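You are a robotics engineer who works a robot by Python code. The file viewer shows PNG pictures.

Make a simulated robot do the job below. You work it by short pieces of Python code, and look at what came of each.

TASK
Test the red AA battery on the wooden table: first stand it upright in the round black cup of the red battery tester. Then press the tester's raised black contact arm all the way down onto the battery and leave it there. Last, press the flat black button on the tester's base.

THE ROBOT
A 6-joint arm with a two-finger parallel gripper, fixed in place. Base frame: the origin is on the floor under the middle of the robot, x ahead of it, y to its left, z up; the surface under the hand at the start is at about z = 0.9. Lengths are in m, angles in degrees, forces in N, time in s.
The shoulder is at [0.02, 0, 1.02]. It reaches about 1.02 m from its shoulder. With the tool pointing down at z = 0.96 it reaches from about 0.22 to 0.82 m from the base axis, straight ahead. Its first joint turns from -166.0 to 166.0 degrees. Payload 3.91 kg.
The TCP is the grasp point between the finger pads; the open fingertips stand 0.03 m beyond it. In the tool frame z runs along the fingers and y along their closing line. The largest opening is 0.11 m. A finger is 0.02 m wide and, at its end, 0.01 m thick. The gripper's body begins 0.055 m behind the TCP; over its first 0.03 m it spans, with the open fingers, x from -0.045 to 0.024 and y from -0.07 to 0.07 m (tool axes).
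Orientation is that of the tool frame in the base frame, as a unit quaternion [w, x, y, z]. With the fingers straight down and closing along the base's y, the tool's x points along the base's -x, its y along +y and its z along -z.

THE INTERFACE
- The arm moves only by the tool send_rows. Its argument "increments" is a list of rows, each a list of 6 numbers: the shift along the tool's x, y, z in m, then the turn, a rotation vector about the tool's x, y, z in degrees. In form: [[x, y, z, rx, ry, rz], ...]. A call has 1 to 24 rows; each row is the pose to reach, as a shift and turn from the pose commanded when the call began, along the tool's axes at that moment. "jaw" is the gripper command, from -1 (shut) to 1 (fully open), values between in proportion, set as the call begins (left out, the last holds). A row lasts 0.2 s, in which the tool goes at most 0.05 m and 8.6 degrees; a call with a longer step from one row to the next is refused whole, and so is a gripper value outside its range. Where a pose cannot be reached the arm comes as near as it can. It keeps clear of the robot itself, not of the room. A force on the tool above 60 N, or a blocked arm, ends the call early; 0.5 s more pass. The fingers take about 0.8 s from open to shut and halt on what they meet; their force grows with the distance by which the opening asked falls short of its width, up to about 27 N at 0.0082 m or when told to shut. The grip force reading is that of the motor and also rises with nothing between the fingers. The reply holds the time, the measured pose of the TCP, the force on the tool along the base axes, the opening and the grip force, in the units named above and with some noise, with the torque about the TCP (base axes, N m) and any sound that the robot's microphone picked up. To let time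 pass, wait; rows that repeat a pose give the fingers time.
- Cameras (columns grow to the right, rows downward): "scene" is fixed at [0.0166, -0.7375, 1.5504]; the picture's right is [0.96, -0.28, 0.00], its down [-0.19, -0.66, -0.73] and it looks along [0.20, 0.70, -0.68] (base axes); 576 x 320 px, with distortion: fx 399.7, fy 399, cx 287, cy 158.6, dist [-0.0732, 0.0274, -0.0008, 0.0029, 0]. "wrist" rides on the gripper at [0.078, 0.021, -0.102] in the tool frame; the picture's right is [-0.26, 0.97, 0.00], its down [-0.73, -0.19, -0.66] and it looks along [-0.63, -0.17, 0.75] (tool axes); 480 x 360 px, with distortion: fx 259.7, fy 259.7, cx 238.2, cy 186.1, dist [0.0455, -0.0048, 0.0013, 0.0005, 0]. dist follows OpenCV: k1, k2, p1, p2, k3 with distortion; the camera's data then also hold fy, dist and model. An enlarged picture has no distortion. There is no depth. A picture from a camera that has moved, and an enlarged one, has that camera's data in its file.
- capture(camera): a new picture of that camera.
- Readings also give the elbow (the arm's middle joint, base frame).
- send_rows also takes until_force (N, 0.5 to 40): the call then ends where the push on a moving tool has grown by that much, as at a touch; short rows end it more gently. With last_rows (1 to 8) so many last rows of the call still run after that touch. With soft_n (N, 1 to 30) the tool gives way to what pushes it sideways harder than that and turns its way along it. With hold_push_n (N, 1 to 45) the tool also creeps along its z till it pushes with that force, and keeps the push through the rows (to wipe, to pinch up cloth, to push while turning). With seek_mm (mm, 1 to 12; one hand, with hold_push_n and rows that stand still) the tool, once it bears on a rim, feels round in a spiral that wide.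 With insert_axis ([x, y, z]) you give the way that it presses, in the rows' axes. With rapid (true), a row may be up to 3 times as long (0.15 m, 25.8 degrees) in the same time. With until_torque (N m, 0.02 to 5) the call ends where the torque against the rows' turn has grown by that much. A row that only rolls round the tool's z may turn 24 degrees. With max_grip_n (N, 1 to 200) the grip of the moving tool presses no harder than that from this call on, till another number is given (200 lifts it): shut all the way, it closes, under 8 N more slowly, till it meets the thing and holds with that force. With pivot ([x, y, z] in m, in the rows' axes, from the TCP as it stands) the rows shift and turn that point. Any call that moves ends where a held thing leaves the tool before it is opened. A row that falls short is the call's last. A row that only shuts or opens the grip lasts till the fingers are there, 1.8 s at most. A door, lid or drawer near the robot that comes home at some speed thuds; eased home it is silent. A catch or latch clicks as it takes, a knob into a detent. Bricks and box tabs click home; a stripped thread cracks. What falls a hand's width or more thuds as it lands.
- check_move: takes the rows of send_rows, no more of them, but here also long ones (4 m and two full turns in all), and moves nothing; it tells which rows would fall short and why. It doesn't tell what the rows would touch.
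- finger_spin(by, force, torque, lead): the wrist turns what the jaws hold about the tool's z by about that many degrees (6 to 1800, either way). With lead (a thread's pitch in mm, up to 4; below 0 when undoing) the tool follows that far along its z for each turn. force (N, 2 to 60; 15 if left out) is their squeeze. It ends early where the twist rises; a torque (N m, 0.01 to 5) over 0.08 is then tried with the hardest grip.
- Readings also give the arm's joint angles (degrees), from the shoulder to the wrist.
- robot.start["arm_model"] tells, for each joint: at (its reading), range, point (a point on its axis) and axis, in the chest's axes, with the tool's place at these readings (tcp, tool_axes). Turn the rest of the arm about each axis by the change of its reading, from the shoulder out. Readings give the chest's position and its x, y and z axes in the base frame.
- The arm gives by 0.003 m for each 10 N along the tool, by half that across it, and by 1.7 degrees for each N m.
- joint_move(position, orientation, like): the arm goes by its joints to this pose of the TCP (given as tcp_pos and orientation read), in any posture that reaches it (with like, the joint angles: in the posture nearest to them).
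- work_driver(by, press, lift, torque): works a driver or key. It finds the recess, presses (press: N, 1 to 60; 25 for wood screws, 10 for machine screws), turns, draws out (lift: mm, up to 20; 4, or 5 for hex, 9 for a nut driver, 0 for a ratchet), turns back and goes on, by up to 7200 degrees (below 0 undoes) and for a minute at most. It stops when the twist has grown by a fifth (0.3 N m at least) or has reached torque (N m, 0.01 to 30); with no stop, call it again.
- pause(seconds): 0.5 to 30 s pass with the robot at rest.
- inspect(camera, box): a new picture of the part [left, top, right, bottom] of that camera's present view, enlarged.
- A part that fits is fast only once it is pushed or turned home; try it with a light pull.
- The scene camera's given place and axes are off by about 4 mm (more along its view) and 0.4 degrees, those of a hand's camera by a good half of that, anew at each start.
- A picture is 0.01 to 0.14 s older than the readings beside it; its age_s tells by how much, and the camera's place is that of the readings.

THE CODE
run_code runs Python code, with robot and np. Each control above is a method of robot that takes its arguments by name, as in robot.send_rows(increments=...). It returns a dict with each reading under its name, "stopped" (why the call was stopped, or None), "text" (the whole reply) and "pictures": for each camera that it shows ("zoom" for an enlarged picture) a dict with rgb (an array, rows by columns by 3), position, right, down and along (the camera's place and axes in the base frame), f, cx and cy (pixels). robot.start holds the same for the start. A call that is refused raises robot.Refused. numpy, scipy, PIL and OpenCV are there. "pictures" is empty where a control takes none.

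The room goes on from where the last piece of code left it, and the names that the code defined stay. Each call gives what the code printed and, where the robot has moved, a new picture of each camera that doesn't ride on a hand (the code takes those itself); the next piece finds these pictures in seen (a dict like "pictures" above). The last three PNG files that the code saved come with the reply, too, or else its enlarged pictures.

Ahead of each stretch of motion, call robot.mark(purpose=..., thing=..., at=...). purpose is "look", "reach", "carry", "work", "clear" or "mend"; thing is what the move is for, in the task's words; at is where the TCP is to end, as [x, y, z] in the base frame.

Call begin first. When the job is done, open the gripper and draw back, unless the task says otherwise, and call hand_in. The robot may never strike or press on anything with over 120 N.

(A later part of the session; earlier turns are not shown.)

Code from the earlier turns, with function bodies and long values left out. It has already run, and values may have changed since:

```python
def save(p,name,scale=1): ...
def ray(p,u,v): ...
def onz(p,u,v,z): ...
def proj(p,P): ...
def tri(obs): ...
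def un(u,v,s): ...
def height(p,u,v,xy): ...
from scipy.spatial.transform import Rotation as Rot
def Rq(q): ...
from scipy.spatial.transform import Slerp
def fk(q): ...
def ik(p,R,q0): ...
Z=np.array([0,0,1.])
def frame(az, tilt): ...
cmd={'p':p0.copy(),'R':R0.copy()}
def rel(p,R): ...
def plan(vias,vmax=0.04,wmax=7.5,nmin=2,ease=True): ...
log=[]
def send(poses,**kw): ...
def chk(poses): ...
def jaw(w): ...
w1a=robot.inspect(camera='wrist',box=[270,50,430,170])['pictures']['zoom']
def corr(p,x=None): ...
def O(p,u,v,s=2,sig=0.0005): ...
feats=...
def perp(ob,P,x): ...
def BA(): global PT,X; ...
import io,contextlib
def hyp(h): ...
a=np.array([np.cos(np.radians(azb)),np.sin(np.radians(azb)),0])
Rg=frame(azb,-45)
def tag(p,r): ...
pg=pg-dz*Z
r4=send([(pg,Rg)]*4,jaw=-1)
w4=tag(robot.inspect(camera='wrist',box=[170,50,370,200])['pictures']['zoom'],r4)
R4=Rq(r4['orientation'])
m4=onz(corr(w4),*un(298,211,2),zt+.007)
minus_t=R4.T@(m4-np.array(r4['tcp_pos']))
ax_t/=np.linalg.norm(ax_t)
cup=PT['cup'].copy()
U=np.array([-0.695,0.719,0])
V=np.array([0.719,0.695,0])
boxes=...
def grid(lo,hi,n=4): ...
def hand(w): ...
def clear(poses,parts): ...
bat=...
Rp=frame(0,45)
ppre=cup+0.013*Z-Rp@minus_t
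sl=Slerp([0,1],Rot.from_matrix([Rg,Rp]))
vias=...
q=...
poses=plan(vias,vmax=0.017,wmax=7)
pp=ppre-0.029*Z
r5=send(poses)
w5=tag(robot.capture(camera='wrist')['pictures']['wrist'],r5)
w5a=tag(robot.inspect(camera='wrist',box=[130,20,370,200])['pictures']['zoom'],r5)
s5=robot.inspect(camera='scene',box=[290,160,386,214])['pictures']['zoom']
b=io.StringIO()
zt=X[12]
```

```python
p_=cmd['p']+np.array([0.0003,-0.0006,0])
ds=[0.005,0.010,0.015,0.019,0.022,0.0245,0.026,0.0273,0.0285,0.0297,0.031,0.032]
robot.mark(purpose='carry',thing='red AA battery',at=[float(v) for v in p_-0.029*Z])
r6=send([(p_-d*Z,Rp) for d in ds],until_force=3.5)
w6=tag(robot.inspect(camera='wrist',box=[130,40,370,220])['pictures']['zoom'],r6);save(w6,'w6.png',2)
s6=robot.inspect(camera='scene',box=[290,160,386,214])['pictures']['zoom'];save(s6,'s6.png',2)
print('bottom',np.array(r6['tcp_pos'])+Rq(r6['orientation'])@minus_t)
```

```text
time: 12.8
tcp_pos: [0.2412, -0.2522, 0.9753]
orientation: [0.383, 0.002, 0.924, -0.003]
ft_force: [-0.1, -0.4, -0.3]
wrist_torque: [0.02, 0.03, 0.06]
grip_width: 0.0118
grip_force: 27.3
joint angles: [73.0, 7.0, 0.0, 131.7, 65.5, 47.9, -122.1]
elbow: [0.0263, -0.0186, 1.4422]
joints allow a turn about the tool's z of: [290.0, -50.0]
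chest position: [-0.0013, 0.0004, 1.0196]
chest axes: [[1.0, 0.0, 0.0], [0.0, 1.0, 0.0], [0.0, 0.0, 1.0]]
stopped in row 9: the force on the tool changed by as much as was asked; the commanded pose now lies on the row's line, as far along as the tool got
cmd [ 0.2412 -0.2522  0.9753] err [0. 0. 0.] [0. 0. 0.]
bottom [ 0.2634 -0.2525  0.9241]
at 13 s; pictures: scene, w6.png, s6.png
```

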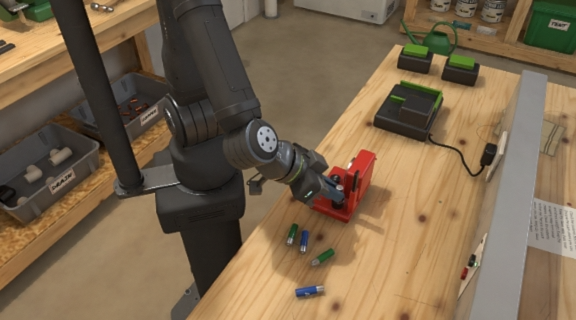

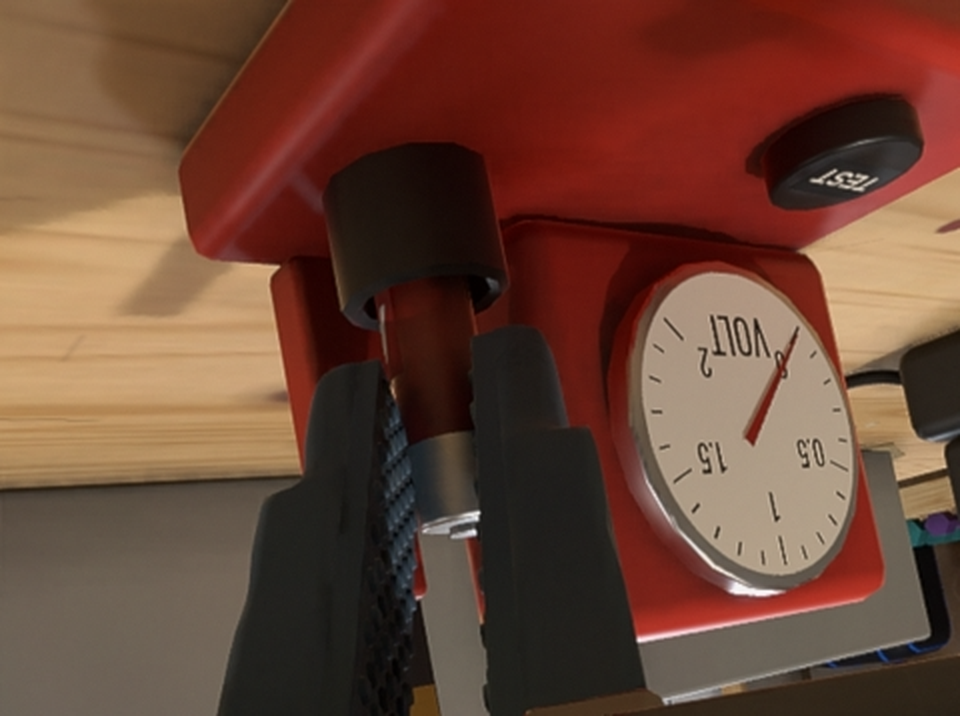

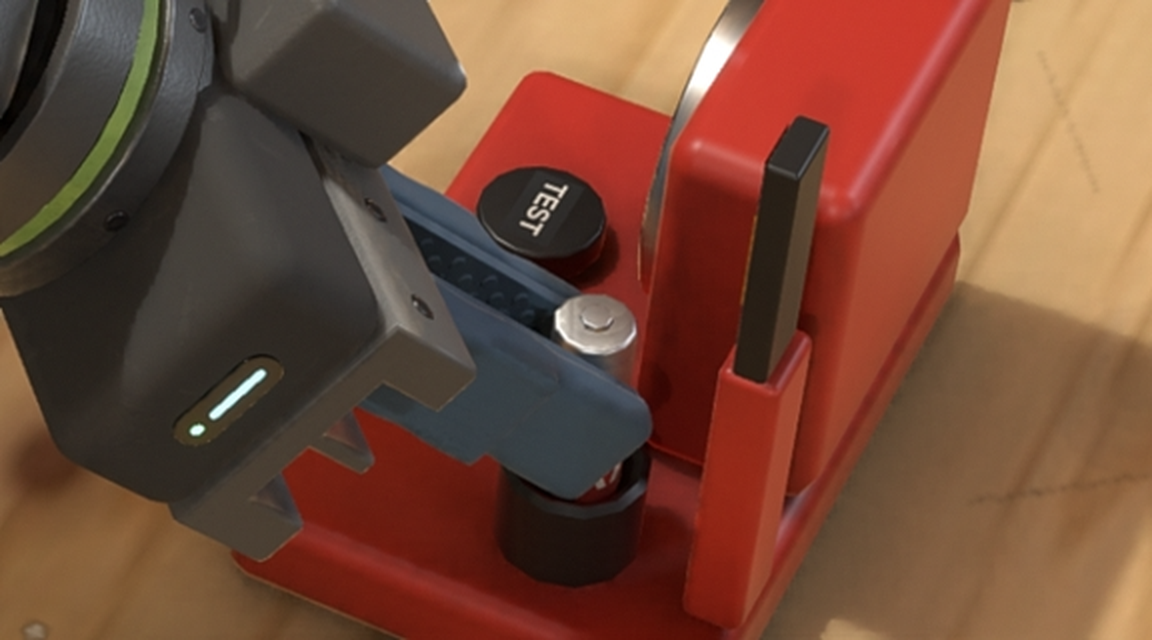

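```python
cup=PT['cup'].copy()
print('floor',height(corr(w1a),*un(259,455,2),cup))
armtop=np.mean([PT[k] for k in('armA','armB','armC','armD')],axis=0);print(armtop,(armtop-cup)@U,(armtop-cup)@V)
def T(u,v,z): return np.r_[(cup+u*U+v*V)[:2],z]
Ra=frame(-46,8)
edge_t=np.array([0.0097,0,0.03]);tip_t=np.array([0,0,0.03])
sl=Slerp([0,1],Rot.from_matrix([Rp,Ra]))
pc=cmd['p'].copy();Rc=cmd['R'].copy();tip0=pc+Rc@tip_t;print(tip0)
def at_tip(P,R): return (P-R@tip_t,R)
v1=[at_tip(tip0+[-0.006,0,0.022],sl(0.03).as_matrix()),at_tip(tip0+[-0.008,0,0.052],sl(0.25).as_matrix())]
poses=[(pc,Rc)]*3+plan(v1,vmax=0.02)
clear(poses,hand(0.023));chk(poses)
robot.mark(purpose='clear',thing='red AA battery',at=[float(v) for v in poses[-1][0]])
r7=send(poses,jaw=jaw(0.023))
w7=tag(robot.capture(camera='wrist')['pictures']['wrist'],r7);save(w7,'w7.png',2)
s7=robot.inspect(camera='scene',box=[290,160,386,214])['pictures']['zoom'];save(s7,'s7.png',2)
```

```text
floor (array([ 0.263 , -0.2525,  0.9222]), np.float64(0.00031488188558253735))
[ 0.2831 -0.2732  1.0277] -0.02913245893791218 0.00019418805748168259
[ 0.2624 -0.2524  0.9541]
{('fing', 'base'): 0.0269, ('fing', 'meter'): 0.007, ('fing', 'post'): 0.0054, ('fing', 'arm'): 0.0067, ('fing', 'cup'): 0.009}
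7 every row is in reach
time: 15.0
tcp_pos: [0.2373, -0.2509, 1.0295]
orientation: [0.311, 0.101, 0.945, -0.003]
ft_force: [-1.0, 0.6, -0.2]
wrist_torque: [0.0, 0.04, 0.01]
grip_width: 0.0227
grip_force: 0.0
joint angles: [67.8, -4.9, 0.0, 127.4, 44.5, 47.5, -83.5]
elbow: [-0.0061, 0.0586, 1.4353]
joints allow a turn about the tool's z of: [250.0, -90.0]
chest position: [-0.0013, 0.0004, 1.0196]
chest axes: [[1.0, 0.0, 0.0], [0.0, 1.0, 0.0], [0.0, 0.0, 1.0]]
cmd [ 0.2369 -0.2501  1.0304] err [ 0.0004 -0.0008 -0.0009] [ 0.4055 -0.2493  0.197 ]
at 15 s; pictures: scene, w7.png, s7.png
```

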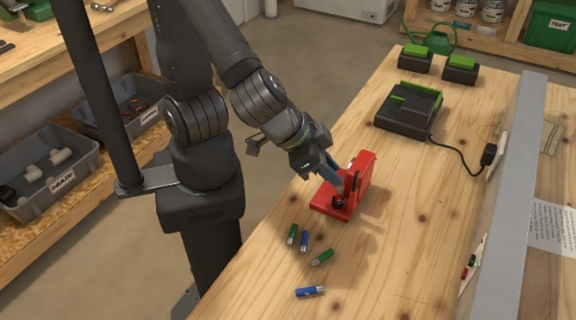

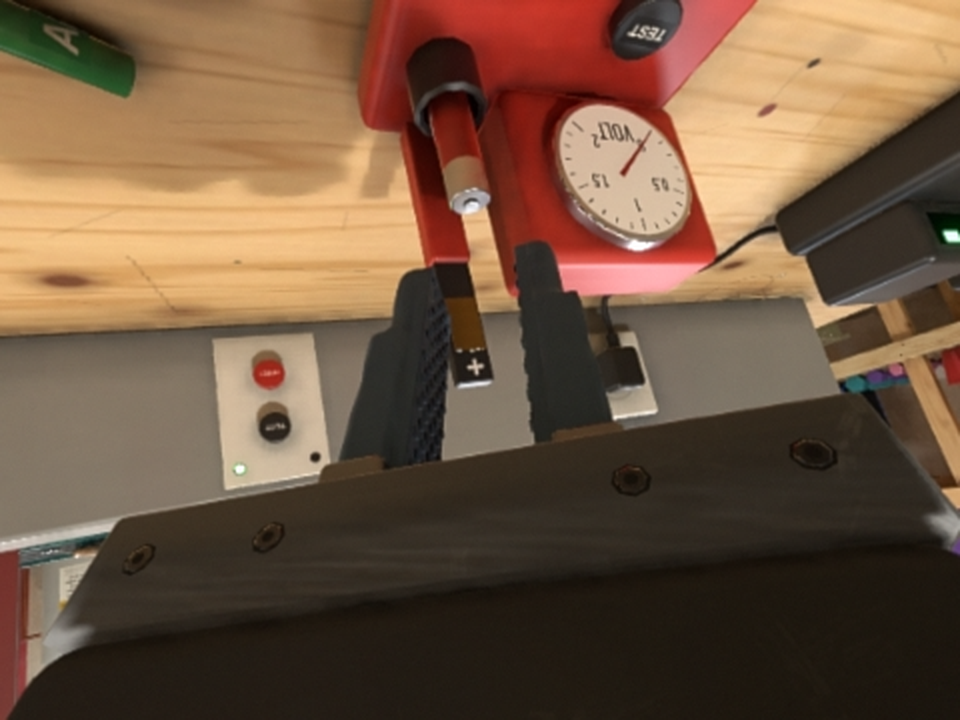

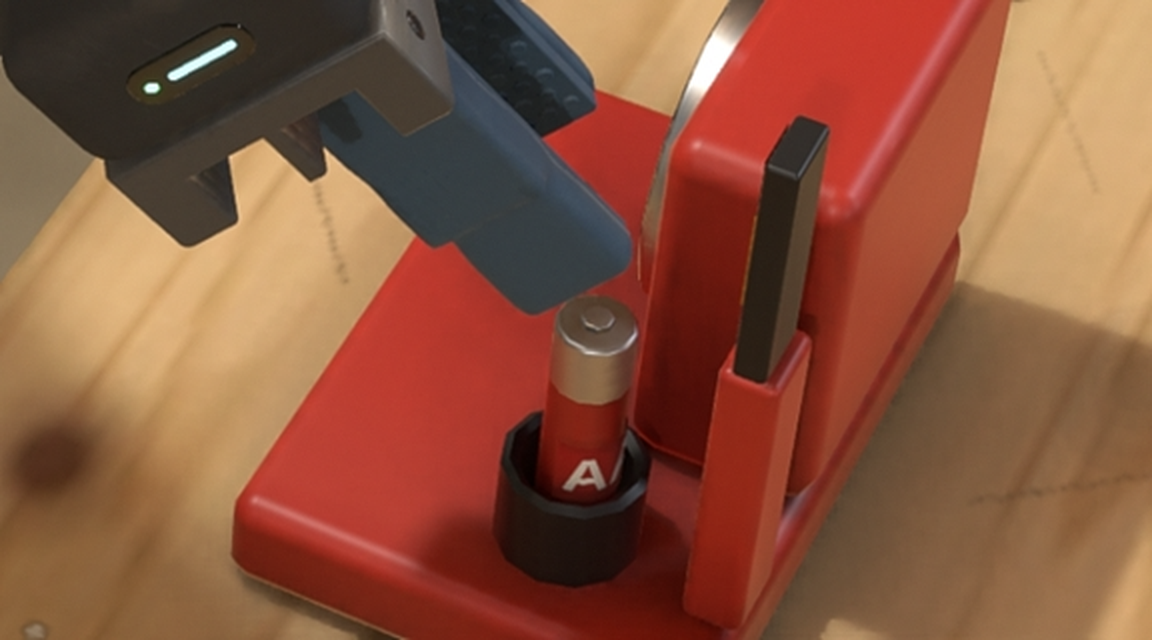

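```python
w7a=tag(robot.inspect(camera='wrist',box=[160,85,320,205])['pictures']['zoom'],r7);save(w7a,'w7a.png',2)
def onu(p,u_,v_,uu):
    o,d=ray(corr(p),*un(u_,v_,2));P=o+d*((uu-(o-cup)@U)/(d@U));return np.array([(P-cup)@U,(P-cup)@V,P[2]])
for q_ in [(451,262),(459,297),(469,348),(475,381)]: print(onu(w7,*q_,-0.0262))
print(tri([(corr(w7),*un(472,206,2)),(corr(s7),*un(598,317,2))]))
sl=Slerp([0,1],Rot.from_matrix([cmd['R'],Ra]))
def at_edge(P,R): return (P-R@edge_t,R)
v2=[at_tip(T(-0.002,-0.003,1.038),sl(0.4).as_matrix()),at_tip(T(-0.028,0,1.047),sl(0.75).as_matrix()),at_edge(T(-0.042,0,1.037),sl(0.97).as_matrix()),at_edge(T(-0.040,0,1.015),Ra)]
poses=plan(v2,vmax=0.012,wmax=6)
clear(poses,hand(0.0));clear(poses[:6],hand(0.023));chk(poses)
q=np.array(r7['joint angles'])
for p,R in poses: q=ik(p,R,q);P=p+R@tip_t;print(q.round(0),round((P-cup)@U,4),round(P[2],4))
```

```text
[-0.0262  0.0005  0.9803]
[-0.0262  0.0007  0.9944]
[-0.0262  0.0004  1.0142]
[-0.0262 -0.0001  1.0264]
(array([ 0.2632, -0.2527,  0.974 ]), [0.0, 0.0])
{('fing', 'meter'): 0.0239, ('fing', 'arm'): 0.005}
{('fing', 'meter'): 0.0238, ('fing', 'arm'): 0.0164}
11 every row is in reach
[ 66.  -6.  -0. 127.  41.  47. -77.] 0.0054 1.0119
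[ 63.  -8.  -0. 125.  34.  47. -65.] 0.0039 1.0224
[ 60.  -8.  -0. 122.  26.  49. -51.] 0.0008 1.0328
[ 56.  -8.  -0. 120.  19.  50. -38.] -0.0034 1.0394
[ 53.  -6.  -0. 116.  13.  53. -27.] -0.0129 1.0443
[ 50.  -3.  -0. 113.   7.  55. -17.] -0.025 1.047
[ 48.   0.   0. 110.   4.  58. -10.] -0.0377 1.0456
[ 47.   3.   0. 107.   2.  60.  -4.] -0.0501 1.0411
[ 46.   5.  -0. 107.   0.  60.  -1.] -0.0514 1.0338
[ 46.   6.  -0. 108.   0.  59.  -0.] -0.0506 1.0229
[ 46.   6.   0. 108.   0.  58.  -0.] -0.0496 1.0163
at 15 s; pictures: scene, w7a.png
```

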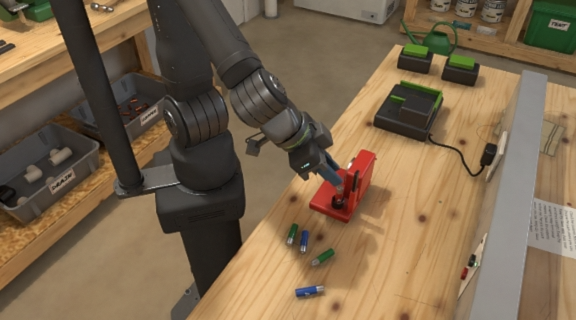

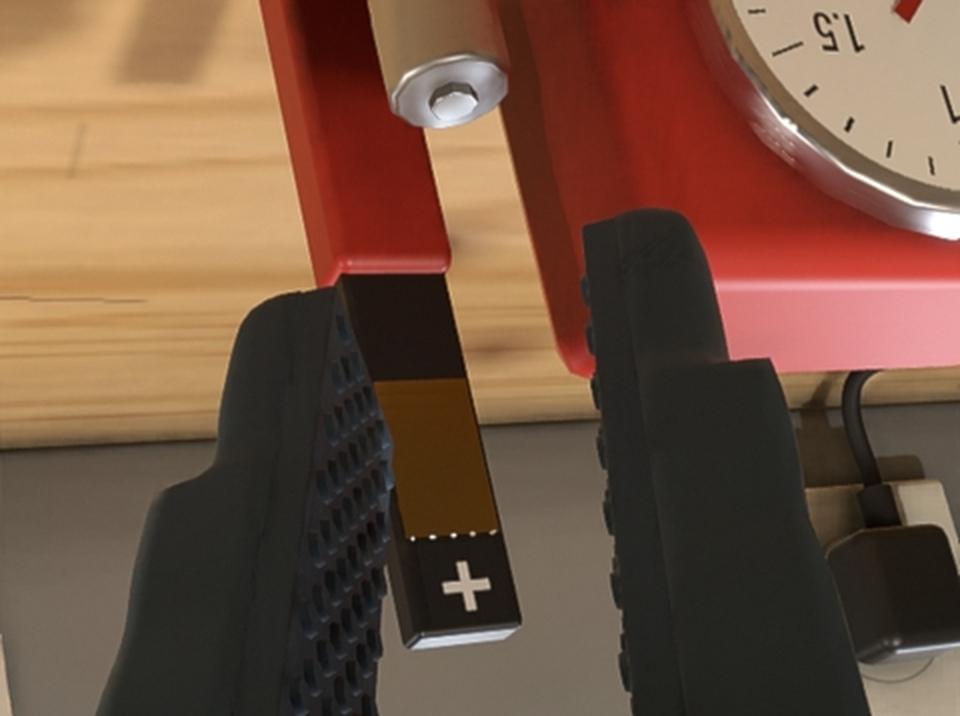

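```python
v2=[at_tip(T(-0.002,-0.003,1.038),sl(0.4).as_matrix()),at_tip(T(-0.028,0,1.047),sl(0.75).as_matrix()),at_edge(T(-0.043,0,1.037),sl(0.97).as_matrix()),at_edge(T(-0.040,0,1.0145),Ra)]
poses=plan(v2,vmax=0.012,wmax=6)
robot.mark(purpose='reach',thing="tester's black contact arm",at=[float(v) for v in poses[-1][0]])
r8=send(poses,jaw=-1)
w8=tag(robot.inspect(camera='wrist',box=[130,10,370,190])['pictures']['zoom'],r8);save(w8,'w8.png',2)
s8=robot.inspect(camera='scene',box=[300,160,396,214])['pictures']['zoom'];save(s8,'s8.png',2)
```

```text
time: 16.2
tcp_pos: [0.2511, -0.2535, 1.0647]
orientation: [0.217, 0.22, 0.951, -0.013]
ft_force: [-0.8, -0.5, -0.5]
wrist_torque: [-0.01, 0.01, 0.01]
grip_width: 0.0002
grip_force: 20.8
joint angles: [57.2, -7.6, 0.0, 120.2, 21.2, 49.9, -42.4]
elbow: [-0.0253, 0.0741, 1.4336]
out of reach, approached as far as the arm can: row 5 (row 5: the arm would meet the robot's body; short by 0.006 m and 3.0 degrees)
joints allow a turn about the tool's z of: [210.0, -130.0]
chest position: [-0.0013, 0.0004, 1.0196]
chest axes: [[1.0, 0.0, 0.0], [0.0, 1.0, 0.0], [0.0, 0.0, 1.0]]
cmd [ 0.2943 -0.2851  1.0456] err [-0.0432  0.0316  0.0191] [ -6.5294 -16.0859  20.088 ]
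at 16 s; pictures: scene, w8.png, s8.png
```

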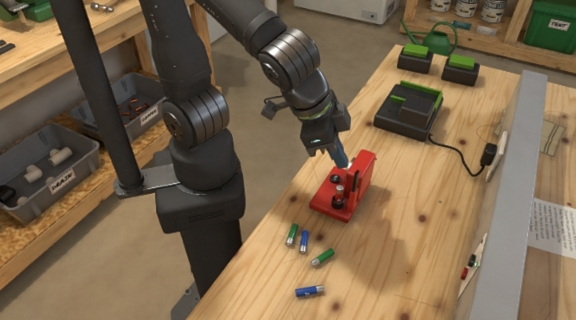

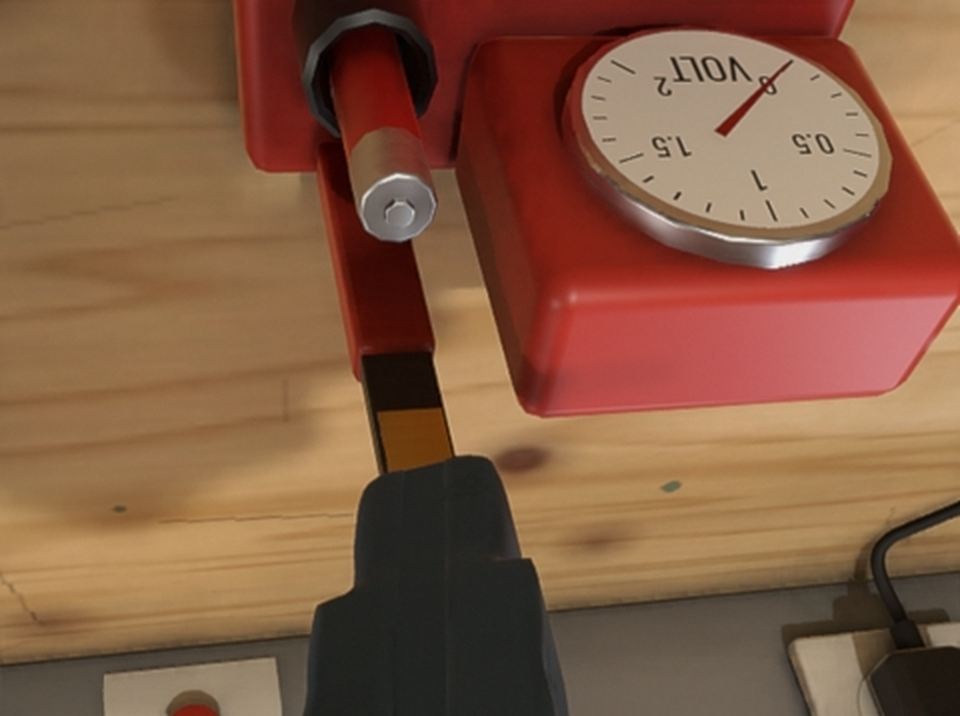

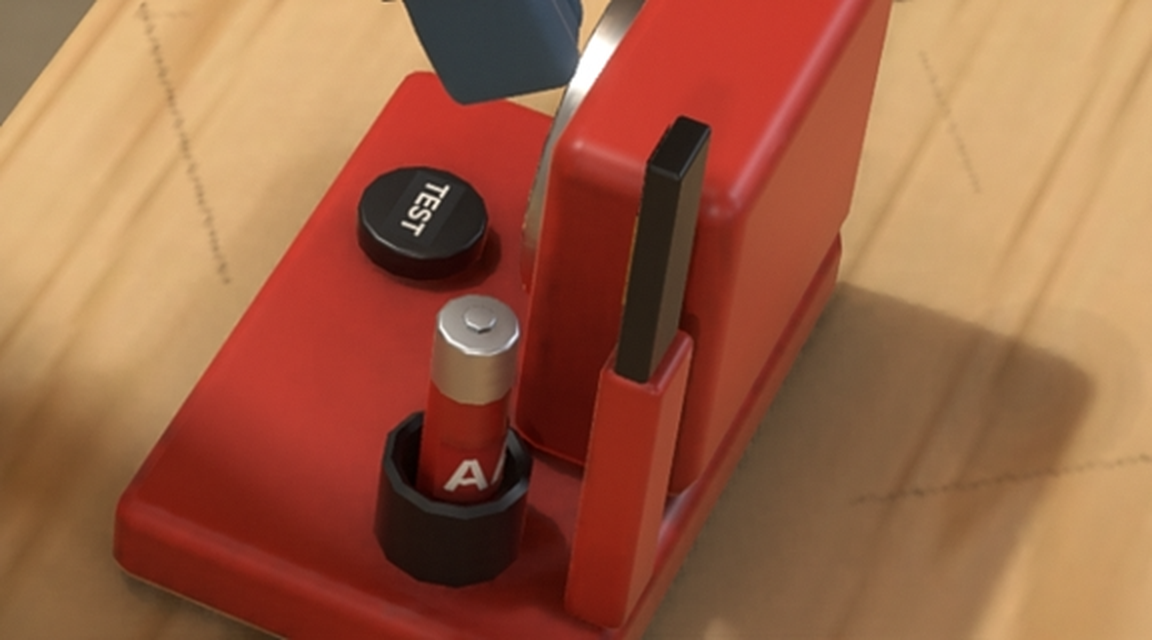

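```python
cmd['p']=np.array(r8['tcp_pos']);cmd['R']=Rq(r8['orientation'])
def send(poses,**kw):
    r=robot.send_rows(increments=[rel(*x) for x in poses],**kw)
    if r['stopped'] or 'out of reach' in r['text']:
        cmd['p']=np.array(r['tcp_pos']);cmd['R']=Rq(r['orientation'])
    else:
        cmd['p']=np.array(poses[-1][0]);cmd['R']=np.array(poses[-1][1])
    log.append(r);print(r['text']);print('cmd',cmd['p'],'err',np.array(r['tcp_pos'])-cmd['p'],np.degrees(Rot.from_matrix(Rq(r['orientation'])@cmd['R'].T).as_rotvec()))
    return r
def loc(P): return np.array([(P-cup)@U,(P-cup)@V,P[2]])
print(loc(cmd['p']+cmd['R']@tip_t))
Ra=frame(-46,3)
sl=Slerp([0,1],Rot.from_matrix([cmd['R'],Ra]))
v2=[at_tip(T(-0.026,-0.001,1.045),sl(0.5).as_matrix()),at_edge(T(-0.043,0,1.037),sl(0.95).as_matrix()),at_edge(T(-0.040,0,1.0145),Ra)]
poses=plan(v2,vmax=0.012,wmax=6)
clear(poses,hand(0.0));chk(poses)
hu,hz,rr=-0.029,0.9765,0.038
def arc(deg,r=rr):
    t=np.radians(deg);return at_edge(T(hu+r*np.sin(t)-0.003*np.cos(t),0,hz+r*np.cos(t)+0.003*np.sin(t)),Ra)
btn=PT['button'];print(loc(btn))
for tl in (0,5,10):
    Rb=frame(-38,tl)
    more=[arc(d) for d in (0,30,60,90)]+[at_tip(T(0.01,0,1.01),Ra),at_tip(np.r_[btn[:2],0.98],Rb),at_tip(btn-0.004*Z,Rb)]
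    chk(poses+more);clear(more[-1:],hand(0))
```

```text
[-0.0038 -0.0028  1.0375]
{('fing', 'meter'): 0.0235, ('fing', 'arm'): 0.0062}
10 would fall short: row 1 (row 1: the arm would meet the robot's body; short by 0.003 m and 2.0 degrees; another posture of the arm reaches the last pose)
[0.0338 0.0614 0.9274]
17 would fall short: row 1 (row 1: the arm would meet the robot's body; short by 0.003 m and 2.0 degrees; another posture of the arm reaches the last pose)
{('fing', 'base'): 0.0034, ('fing', 'meter'): 0.0142, ('fing', 'table'): 0.0234, ('body', 'meter'): 0.0124, ('body', 'post'): 0.0278, ('body', 'arm'): 0.0056}
17 would fall short: row 1 (row 1: the arm would meet the robot's body; short by 0.003 m and 2.0 degrees; another posture of the arm reaches the last pose)
{('fing', 'base'): 0.0025, ('fing', 'meter'): 0.0164, ('fing', 'table'): 0.0225, ('body', 'meter'): 0.0147, ('body', 'arm'): 0.0131}
17 would fall short: row 1 (row 1: the arm would meet the robot's body; short by 0.003 m and 2.0 degrees; another posture of the arm reaches the last pose)
{('fing', 'base'): 0.0017, ('fing', 'meter'): 0.0177, ('fing', 'table'): 0.0217, ('body', 'meter'): 0.0177, ('body', 'arm'): 0.0209}
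at 16 s; pictures: scene
```

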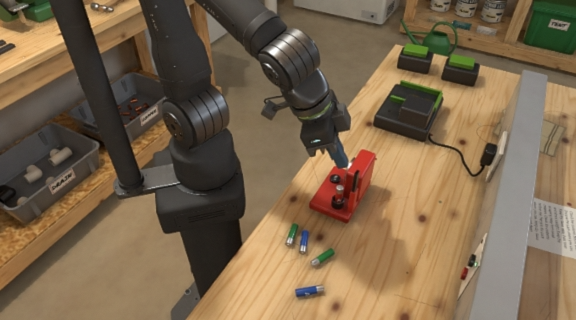

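```python
zc=cmd['R'][:,2];yc=cmd['R'][:,1];print(np.degrees(np.arctan2(zc[1],zc[0])),np.degrees(np.arccos(-zc[2])),np.degrees(np.arctan2(-yc[0],yc[1])))
cands={}
for az,tl in [(-26,12),(-30,12),(-22,12)]:
    v2=[at_tip(T(-0.026,-0.001,1.045),frame(az,tl)),at_edge(T(-0.043,0,1.037),frame(-43,4)),at_edge(T(-0.040,0,1.0145),Ra)]
    poses=plan(v2,vmax=0.012,wmax=6);cands[az]=poses
    clear(poses,hand(0.0));chk(poses)
```

```text
-16.453782434236583 25.110698348194752 -25.158404741220526
{('fing', 'meter'): 0.0235, ('fing', 'arm'): 0.0062}
9 every row is in reach
{('fing', 'meter'): 0.0235, ('fing', 'arm'): 0.0062}
10 would fall short: row 1 (row 1: the arm would meet the robot's body; short by 0.004 m and 2.0 degrees; another posture of the arm reaches the last pose)
{('fing', 'meter'): 0.0235, ('fing', 'arm'): 0.0062}
9 every row is in reach
at 16 s; pictures: scene
```

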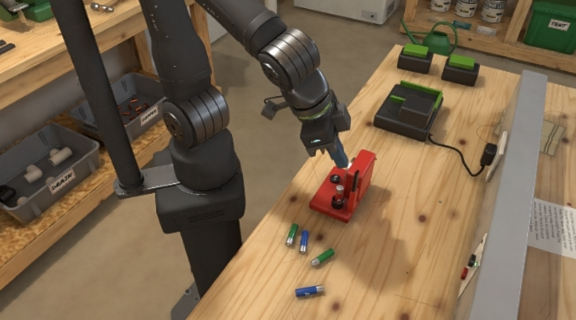

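```python
poses=cands[-22]
robot.mark(purpose='reach',thing="tester's black contact arm",at=[float(v) for v in poses[-1][0]])
r9=send(poses)
print(loc(np.array(r9['tcp_pos'])+Rq(r9['orientation'])@edge_t))
w9=tag(robot.inspect(camera='wrist',box=[130,10,370,190])['pictures']['zoom'],r9);save(w9,'w9.png',2)
s9=robot.inspect(camera='scene',box=[300,160,396,214])['pictures']['zoom'];save(s9,'s9.png',2)
```

```text
time: 18.4
tcp_pos: [0.2952, -0.2857, 1.0443]
orientation: [0.024, 0.391, 0.92, -0.013]
ft_force: [0.6, 0.9, 0.2]
wrist_torque: [-0.03, -0.01, -0.02]
grip_width: 0.0002
grip_force: 21.0
joint angles: [46.1, 8.6, 0.0, 105.5, -0.2, 62.8, 0.0]
elbow: [0.04, -0.0239, 1.4414]
joints allow a turn about the tool's z of: [170.0, -170.0]
chest position: [-0.0013, 0.0004, 1.0196]
chest axes: [[1.0, 0.0, 0.0], [0.0, 1.0, 0.0], [0.0, 0.0, 1.0]]
cmd [ 0.2961 -0.287   1.045 ] err [-0.0009  0.0013 -0.0007] [-0.2871  0.1332 -0.0587]
[-0.0385  0.0001  1.0138]
at 18 s; pictures: scene, w9.png, s9.png
```

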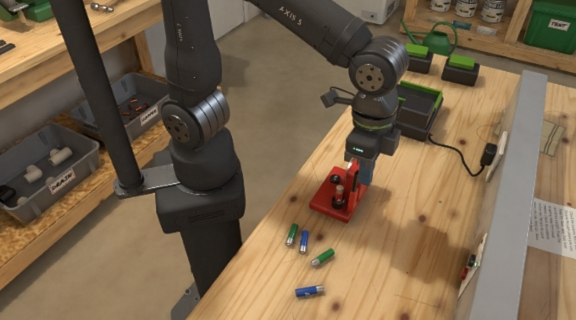

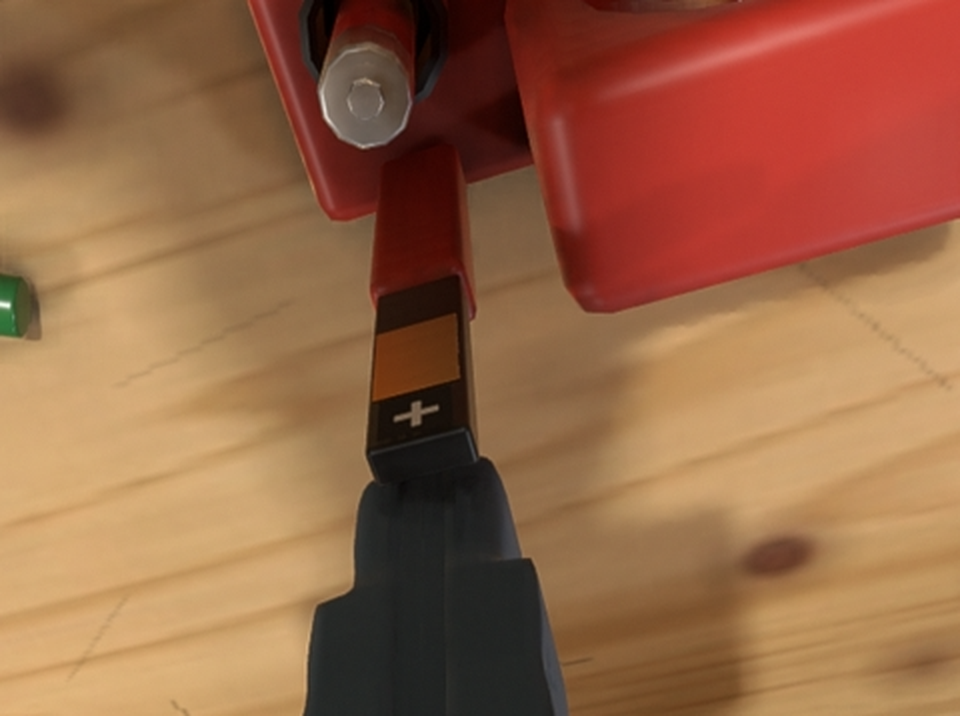

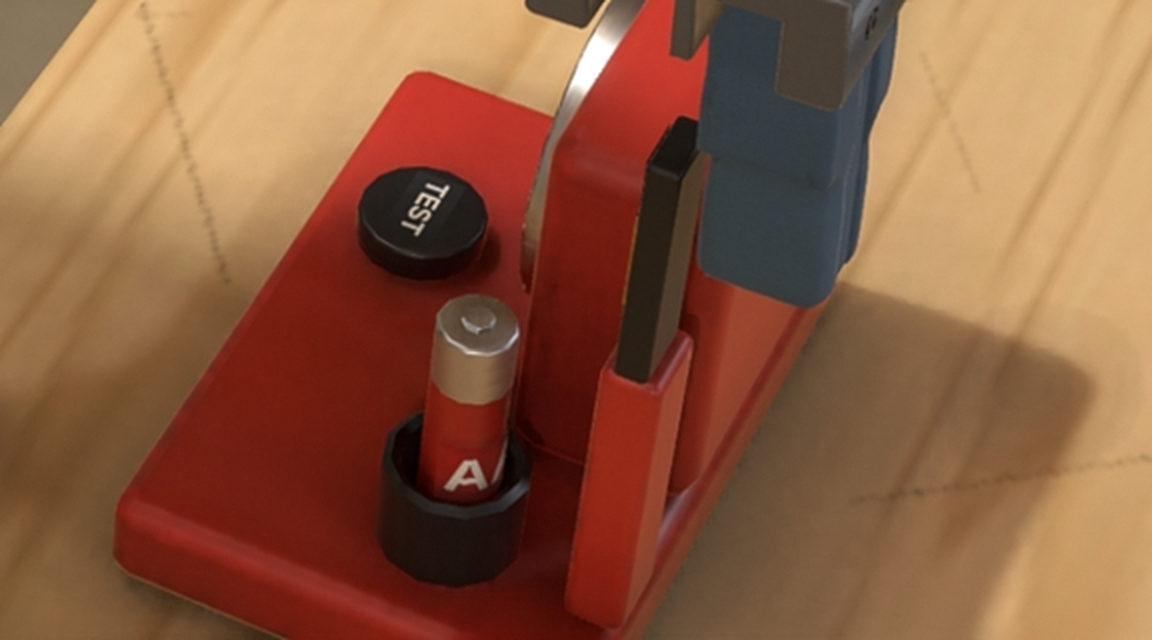

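```python
poses=[at_edge(T(-0.036,0,1.0145),Ra)]+[arc(d) for d in np.arange(0,57,7)]
chk(poses+[arc(d) for d in (63,70,77,84,90,95)])
robot.mark(purpose='work',thing="tester's black contact arm",at=[float(v) for v in arc(90)[0]])
r10=send(poses,until_force=7)
print(loc(np.array(r10['tcp_pos'])+Rq(r10['orientation'])@edge_t))
w10=tag(robot.inspect(camera='wrist',box=[130,40,370,220])['pictures']['zoom'],r10);save(w10,'w10.png',2)
s10=robot.inspect(camera='scene',box=[300,160,396,214])['pictures']['zoom'];save(s10,'s10.png',2)
```

```text
16 every row is in reach
time: 20.8
tcp_pos: [0.2655, -0.2577, 1.0313]
orientation: [0.024, 0.391, 0.92, -0.013]
ft_force: [-1.0, -0.2, 0.1]
wrist_torque: [-0.02, 0.0, 0.0]
grip_width: 0.0002
grip_force: 21.6
joint angles: [46.1, 4.1, 0.0, 112.4, -0.2, 60.4, -0.1]
elbow: [0.0217, -0.0004, 1.441]
joints allow a turn about the tool's z of: [170.0, -170.0]
chest position: [-0.0013, 0.0005, 1.0196]
chest axes: [[1.0, 0.0, 0.0001], [0.0, 1.0, -0.0001], [-0.0001, 0.0001, 1.0]]
cmd [ 0.2678 -0.2576  1.0307] err [-0.0023 -0.0001  0.0006] [-0.2871  0.1332 -0.0587]
[ 0.0023 -0.0018  1.0008]
at 21 s; pictures: scene, w10.png, s10.png
```

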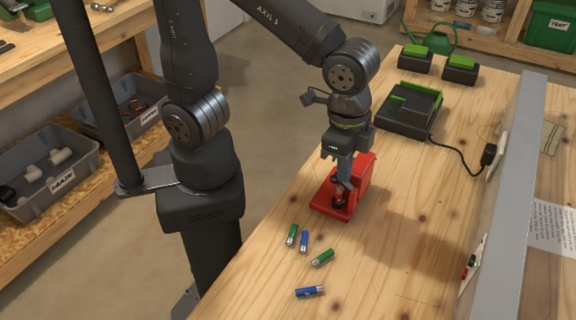

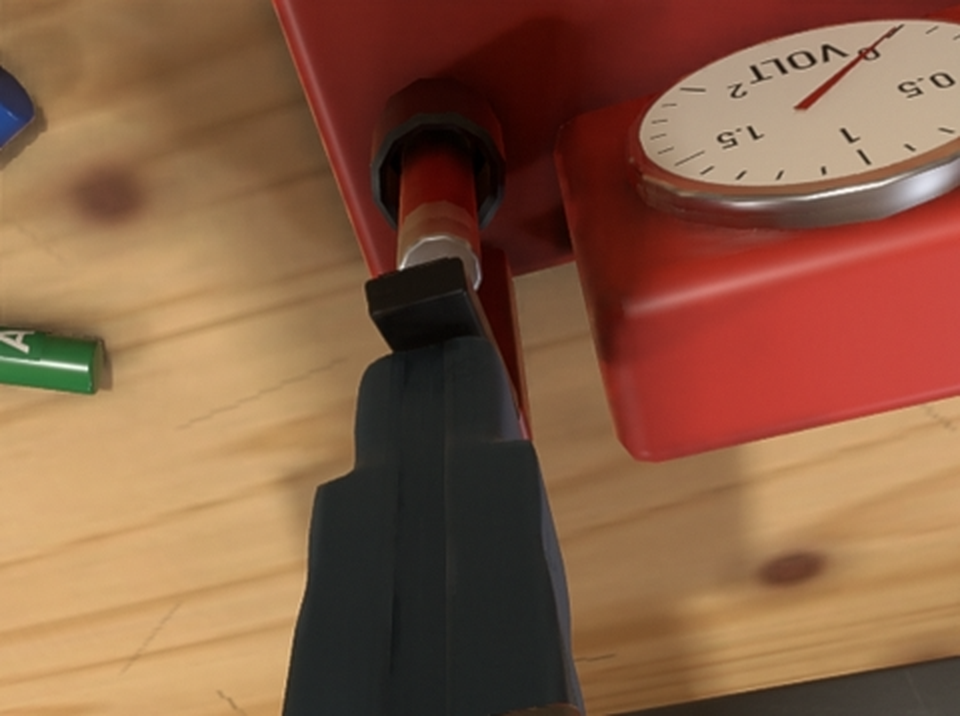

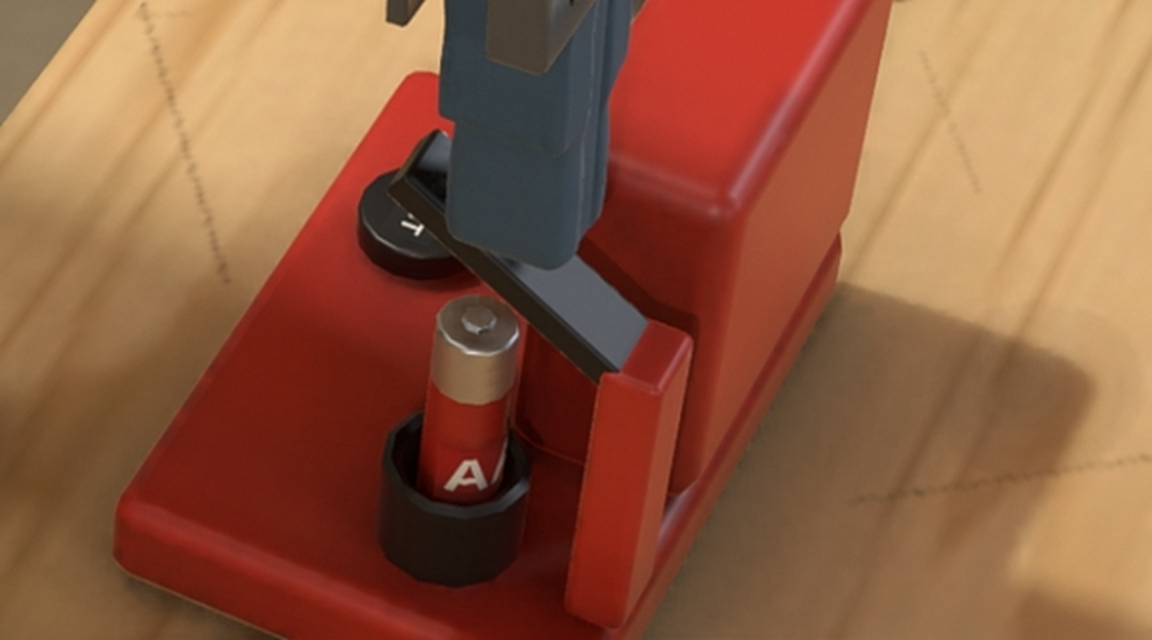

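```python
poses=[arc(63,.0375),arc(70,.037),arc(77,.0365),arc(82,.036)]+[at_edge(T(0.0065,0,z),Ra) for z in (0.9825,0.981,0.9798,0.9786,0.9774,0.9762,0.975)]
robot.mark(purpose='work',thing="tester's black contact arm",at=[float(v) for v in poses[6][0]])
r11=send(poses,until_force=6)
print(loc(np.array(r11['tcp_pos'])+Rq(r11['orientation'])@edge_t))
w11=tag(robot.inspect(camera='wrist',box=[150,40,390,220])['pictures']['zoom'],r11);save(w11,'w11.png',2)
s11=robot.inspect(camera='scene',box=[300,160,396,214])['pictures']['zoom'];save(s11,'s11.png',2)
```

```text
time: 23.1
tcp_pos: [0.2619, -0.2542, 1.0113]
orientation: [0.024, 0.391, 0.92, -0.013]
ft_force: [-0.6, 0.4, 0.4]
wrist_torque: [0.04, 0.01, -0.01]
grip_width: 0.0002
grip_force: 21.5
joint angles: [46.2, 5.2, 0.0, 114.6, -0.2, 57.2, -0.1]
elbow: [0.0231, -0.0071, 1.4389]
joints allow a turn about the tool's z of: [170.0, -170.0]
chest position: [-0.0013, 0.0004, 1.0196]
chest axes: [[1.0, 0.0, 0.0], [0.0, 1.0, 0.0], [0.0, 0.0, 1.0]]
stopped in row 9: the force on the tool changed by as much as was asked; the commanded pose now lies on the row's line, as far along as the tool got
cmd [ 0.2619 -0.2542  1.0113] err [0. 0. 0.] [0. 0. 0.]
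[ 0.0073 -0.002   0.9808]
at 23 s; pictures: scene, w11.png, s11.png
```

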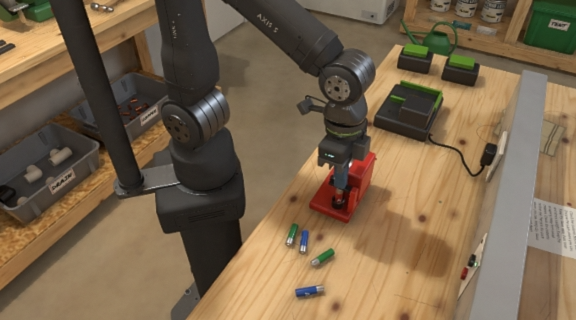

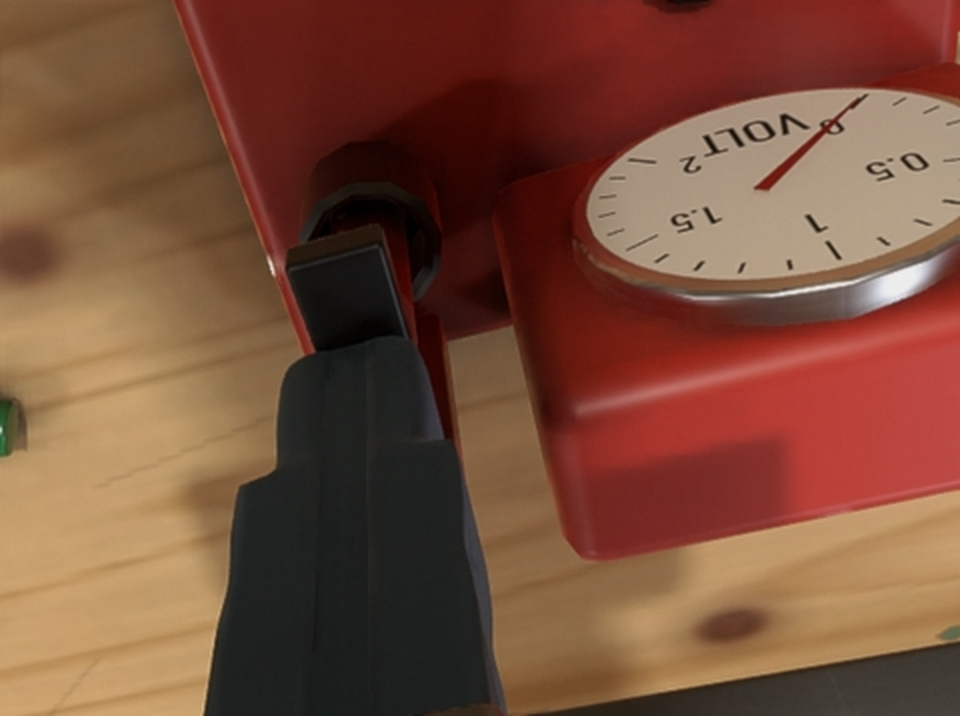

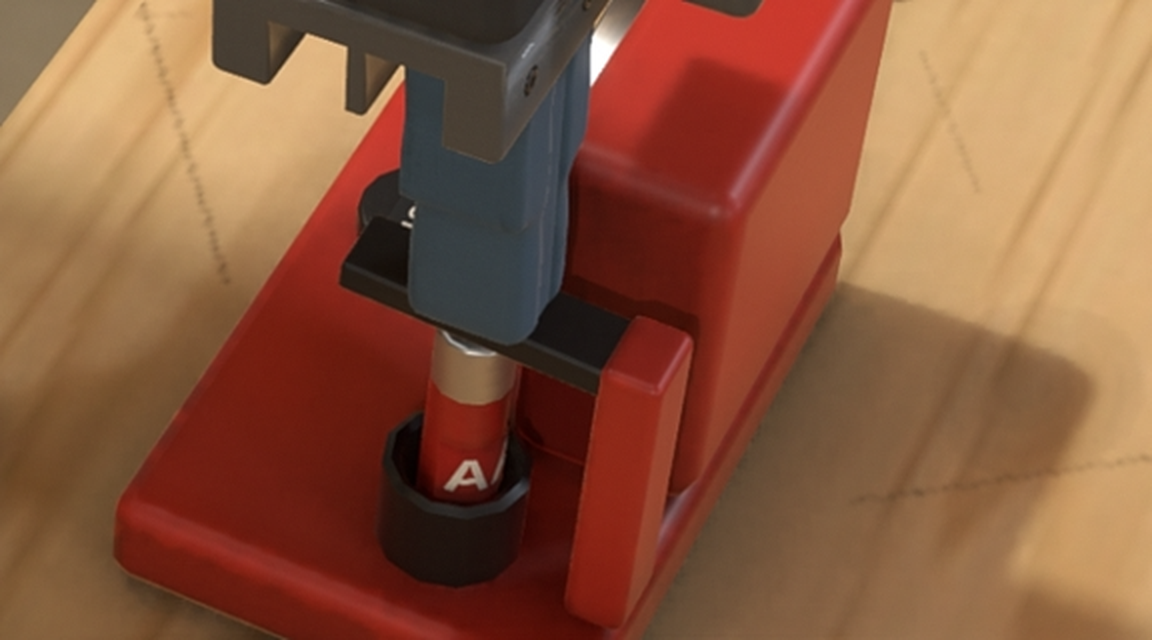

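```python
boxes['arm']=([-.033,-.007,.9],[.024,.007,.981])
Rb=frame(-42,6)
btn=PT['button'].copy()
vb=[at_tip(T(0.0,-0.001,0.998),Ra),at_tip(T(0.024,0.018,1.003),frame(-45,4)),at_tip(T(0.035,0.055,0.975),frame(-43,5.5)),at_tip(btn+0.011*Z,Rb)]
poses=plan(vb,vmax=0.014)
clear(poses[1:],hand(0));chk(poses+[at_tip(btn-0.006*Z,Rb)])
txt=robot.check_move(increments=[rel(*x) for x in poses+[at_tip(btn-0.006*Z,Rb)]])['text']
if txt.startswith('every row'):
    robot.mark(purpose='reach',thing='flat black button',at=[float(v) for v in poses[-1][0]])
    r12=send(poses)
    print(loc(np.array(r12['tcp_pos'])+Rq(r12['orientation'])@tip_t),loc(btn))
    w12=tag(robot.capture(camera='wrist')['pictures']['wrist'],r12);save(w12,'w12.png',2)
    s12=robot.inspect(camera='scene',box=[300,160,396,214])['pictures']['zoom'];save(s12,'s12.png',2)
```

```text
{('fing', 'base'): 0.0174, ('fing', 'meter'): 0.0083, ('fing', 'post'): 0.0224, ('fing', 'arm'): 0.0159}
13 every row is in reach
time: 26.0
tcp_pos: [0.2807, -0.1812, 0.9697]
orientation: [0.044, 0.36, 0.932, -0.015]
ft_force: [-0.5, 0.8, -0.8]
wrist_torque: [0.0, -0.03, 0.0]
grip_width: 0.0002
grip_force: 21.2
joint angles: [34.5, 4.2, 0.0, 123.5, -0.9, 47.0, 8.2]
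elbow: [0.0225, -0.0004, 1.4386]
joints allow a turn about the tool's z of: [160.0, -180.0]
chest position: [-0.0013, 0.0004, 1.0196]
chest axes: [[1.0, 0.0, 0.0], [0.0, 1.0, 0.0], [0.0, 0.0, 1.0]]
cmd [ 0.281  -0.1833  0.9682] err [-0.0003  0.0021  0.0015] [ 0.6116  0.3589 -0.2285]
[0.0359 0.0627 0.9398] [0.0338 0.0614 0.9274]
at 26 s; pictures: scene, w12.png, s12.png
```

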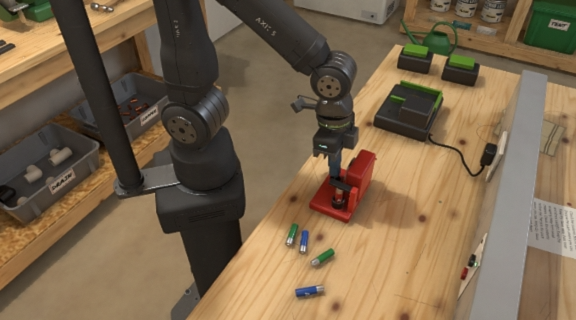

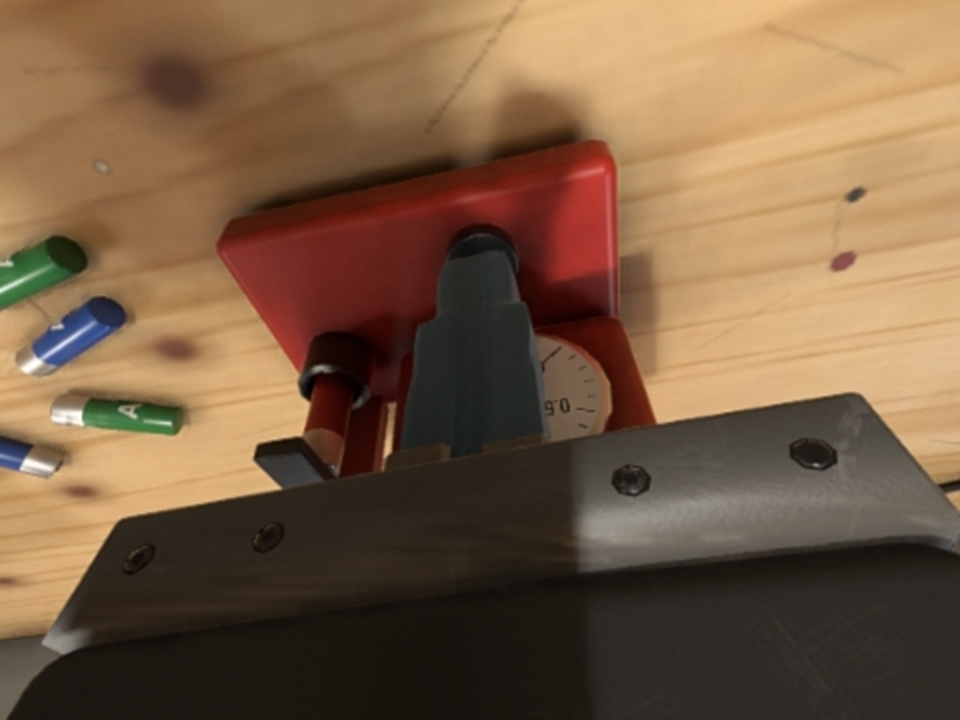

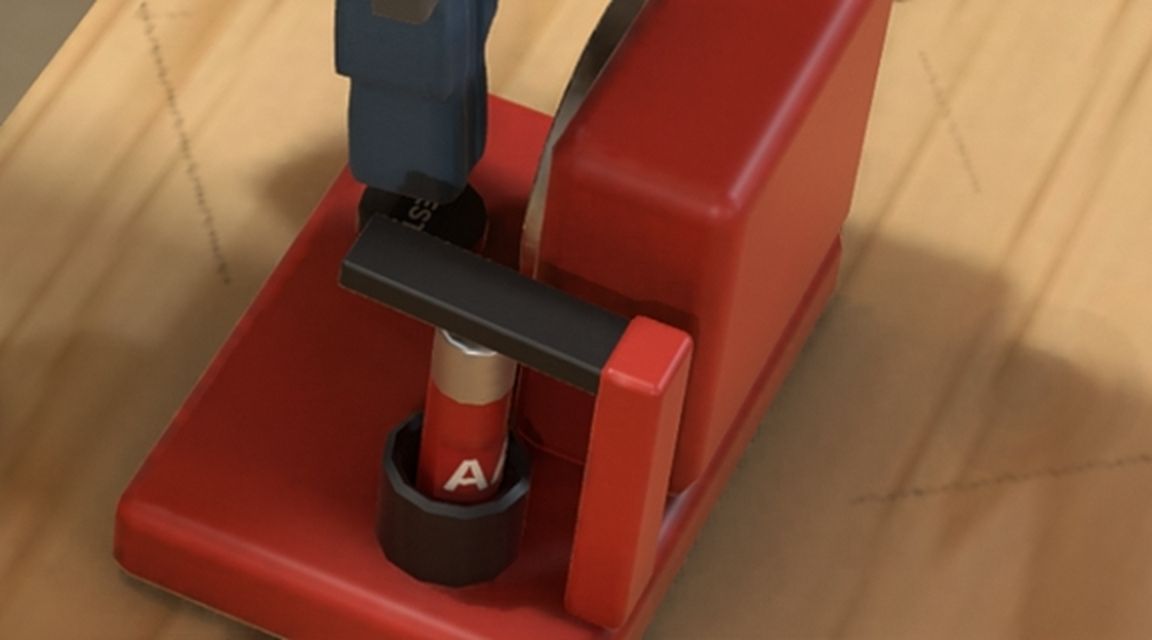

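```python
b0=btn-0.003*U-0.001*V
poses=[at_tip(b0+d*Z,Rb) for d in (0.0075,0.004,0.0015,-0.0005,-0.002,-0.0035,-0.005,-0.0063,-0.0076,-0.0089,-0.0102)]
chk(poses)
robot.mark(purpose='work',thing='flat black button',at=[float(v) for v in poses[5][0]])
r13=send(poses,until_force=10)
print(loc(np.array(r13['tcp_pos'])+Rq(r13['orientation'])@edge_t),loc(btn))
w13=tag(robot.inspect(camera='wrist',box=[120,85,340,250])['pictures']['zoom'],r13);save(w13,'w13.png',2)
s13=robot.inspect(camera='scene',box=[300,160,396,214])['pictures']['zoom'];save(s13,'s13.png',2)
```

```text
11 every row is in reach
time: 28.6
tcp_pos: [0.2833, -0.1849, 0.9539]
orientation: [0.044, 0.36, 0.932, -0.015]
ft_force: [0.1, -0.1, 2.6]
wrist_torque: [-0.02, 0.01, 0.02]
grip_width: 0.0002
grip_force: 21.3
joint angles: [34.8, 6.5, 0.0, 123.9, -0.9, 44.3, 7.9]
elbow: [0.0352, -0.01, 1.4403]
joints allow a turn about the tool's z of: [160.0, -180.0]
chest position: [-0.0013, 0.0004, 1.0196]
chest axes: [[1.0, 0.0, 0.0], [0.0, 1.0, 0.0], [0.0, 0.0, 1.0]]
heard: click
stopped in row 10: the force on the tool changed by as much as was asked; the commanded pose now lies on the row's line, as far along as the tool got
cmd [ 0.2833 -0.1849  0.9539] err [0. 0. 0.] [0. 0. 0.]
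[0.0411 0.0614 0.9231] [0.0338 0.0614 0.9274]
at 29 s; pictures: scene, w13.png, s13.png
```

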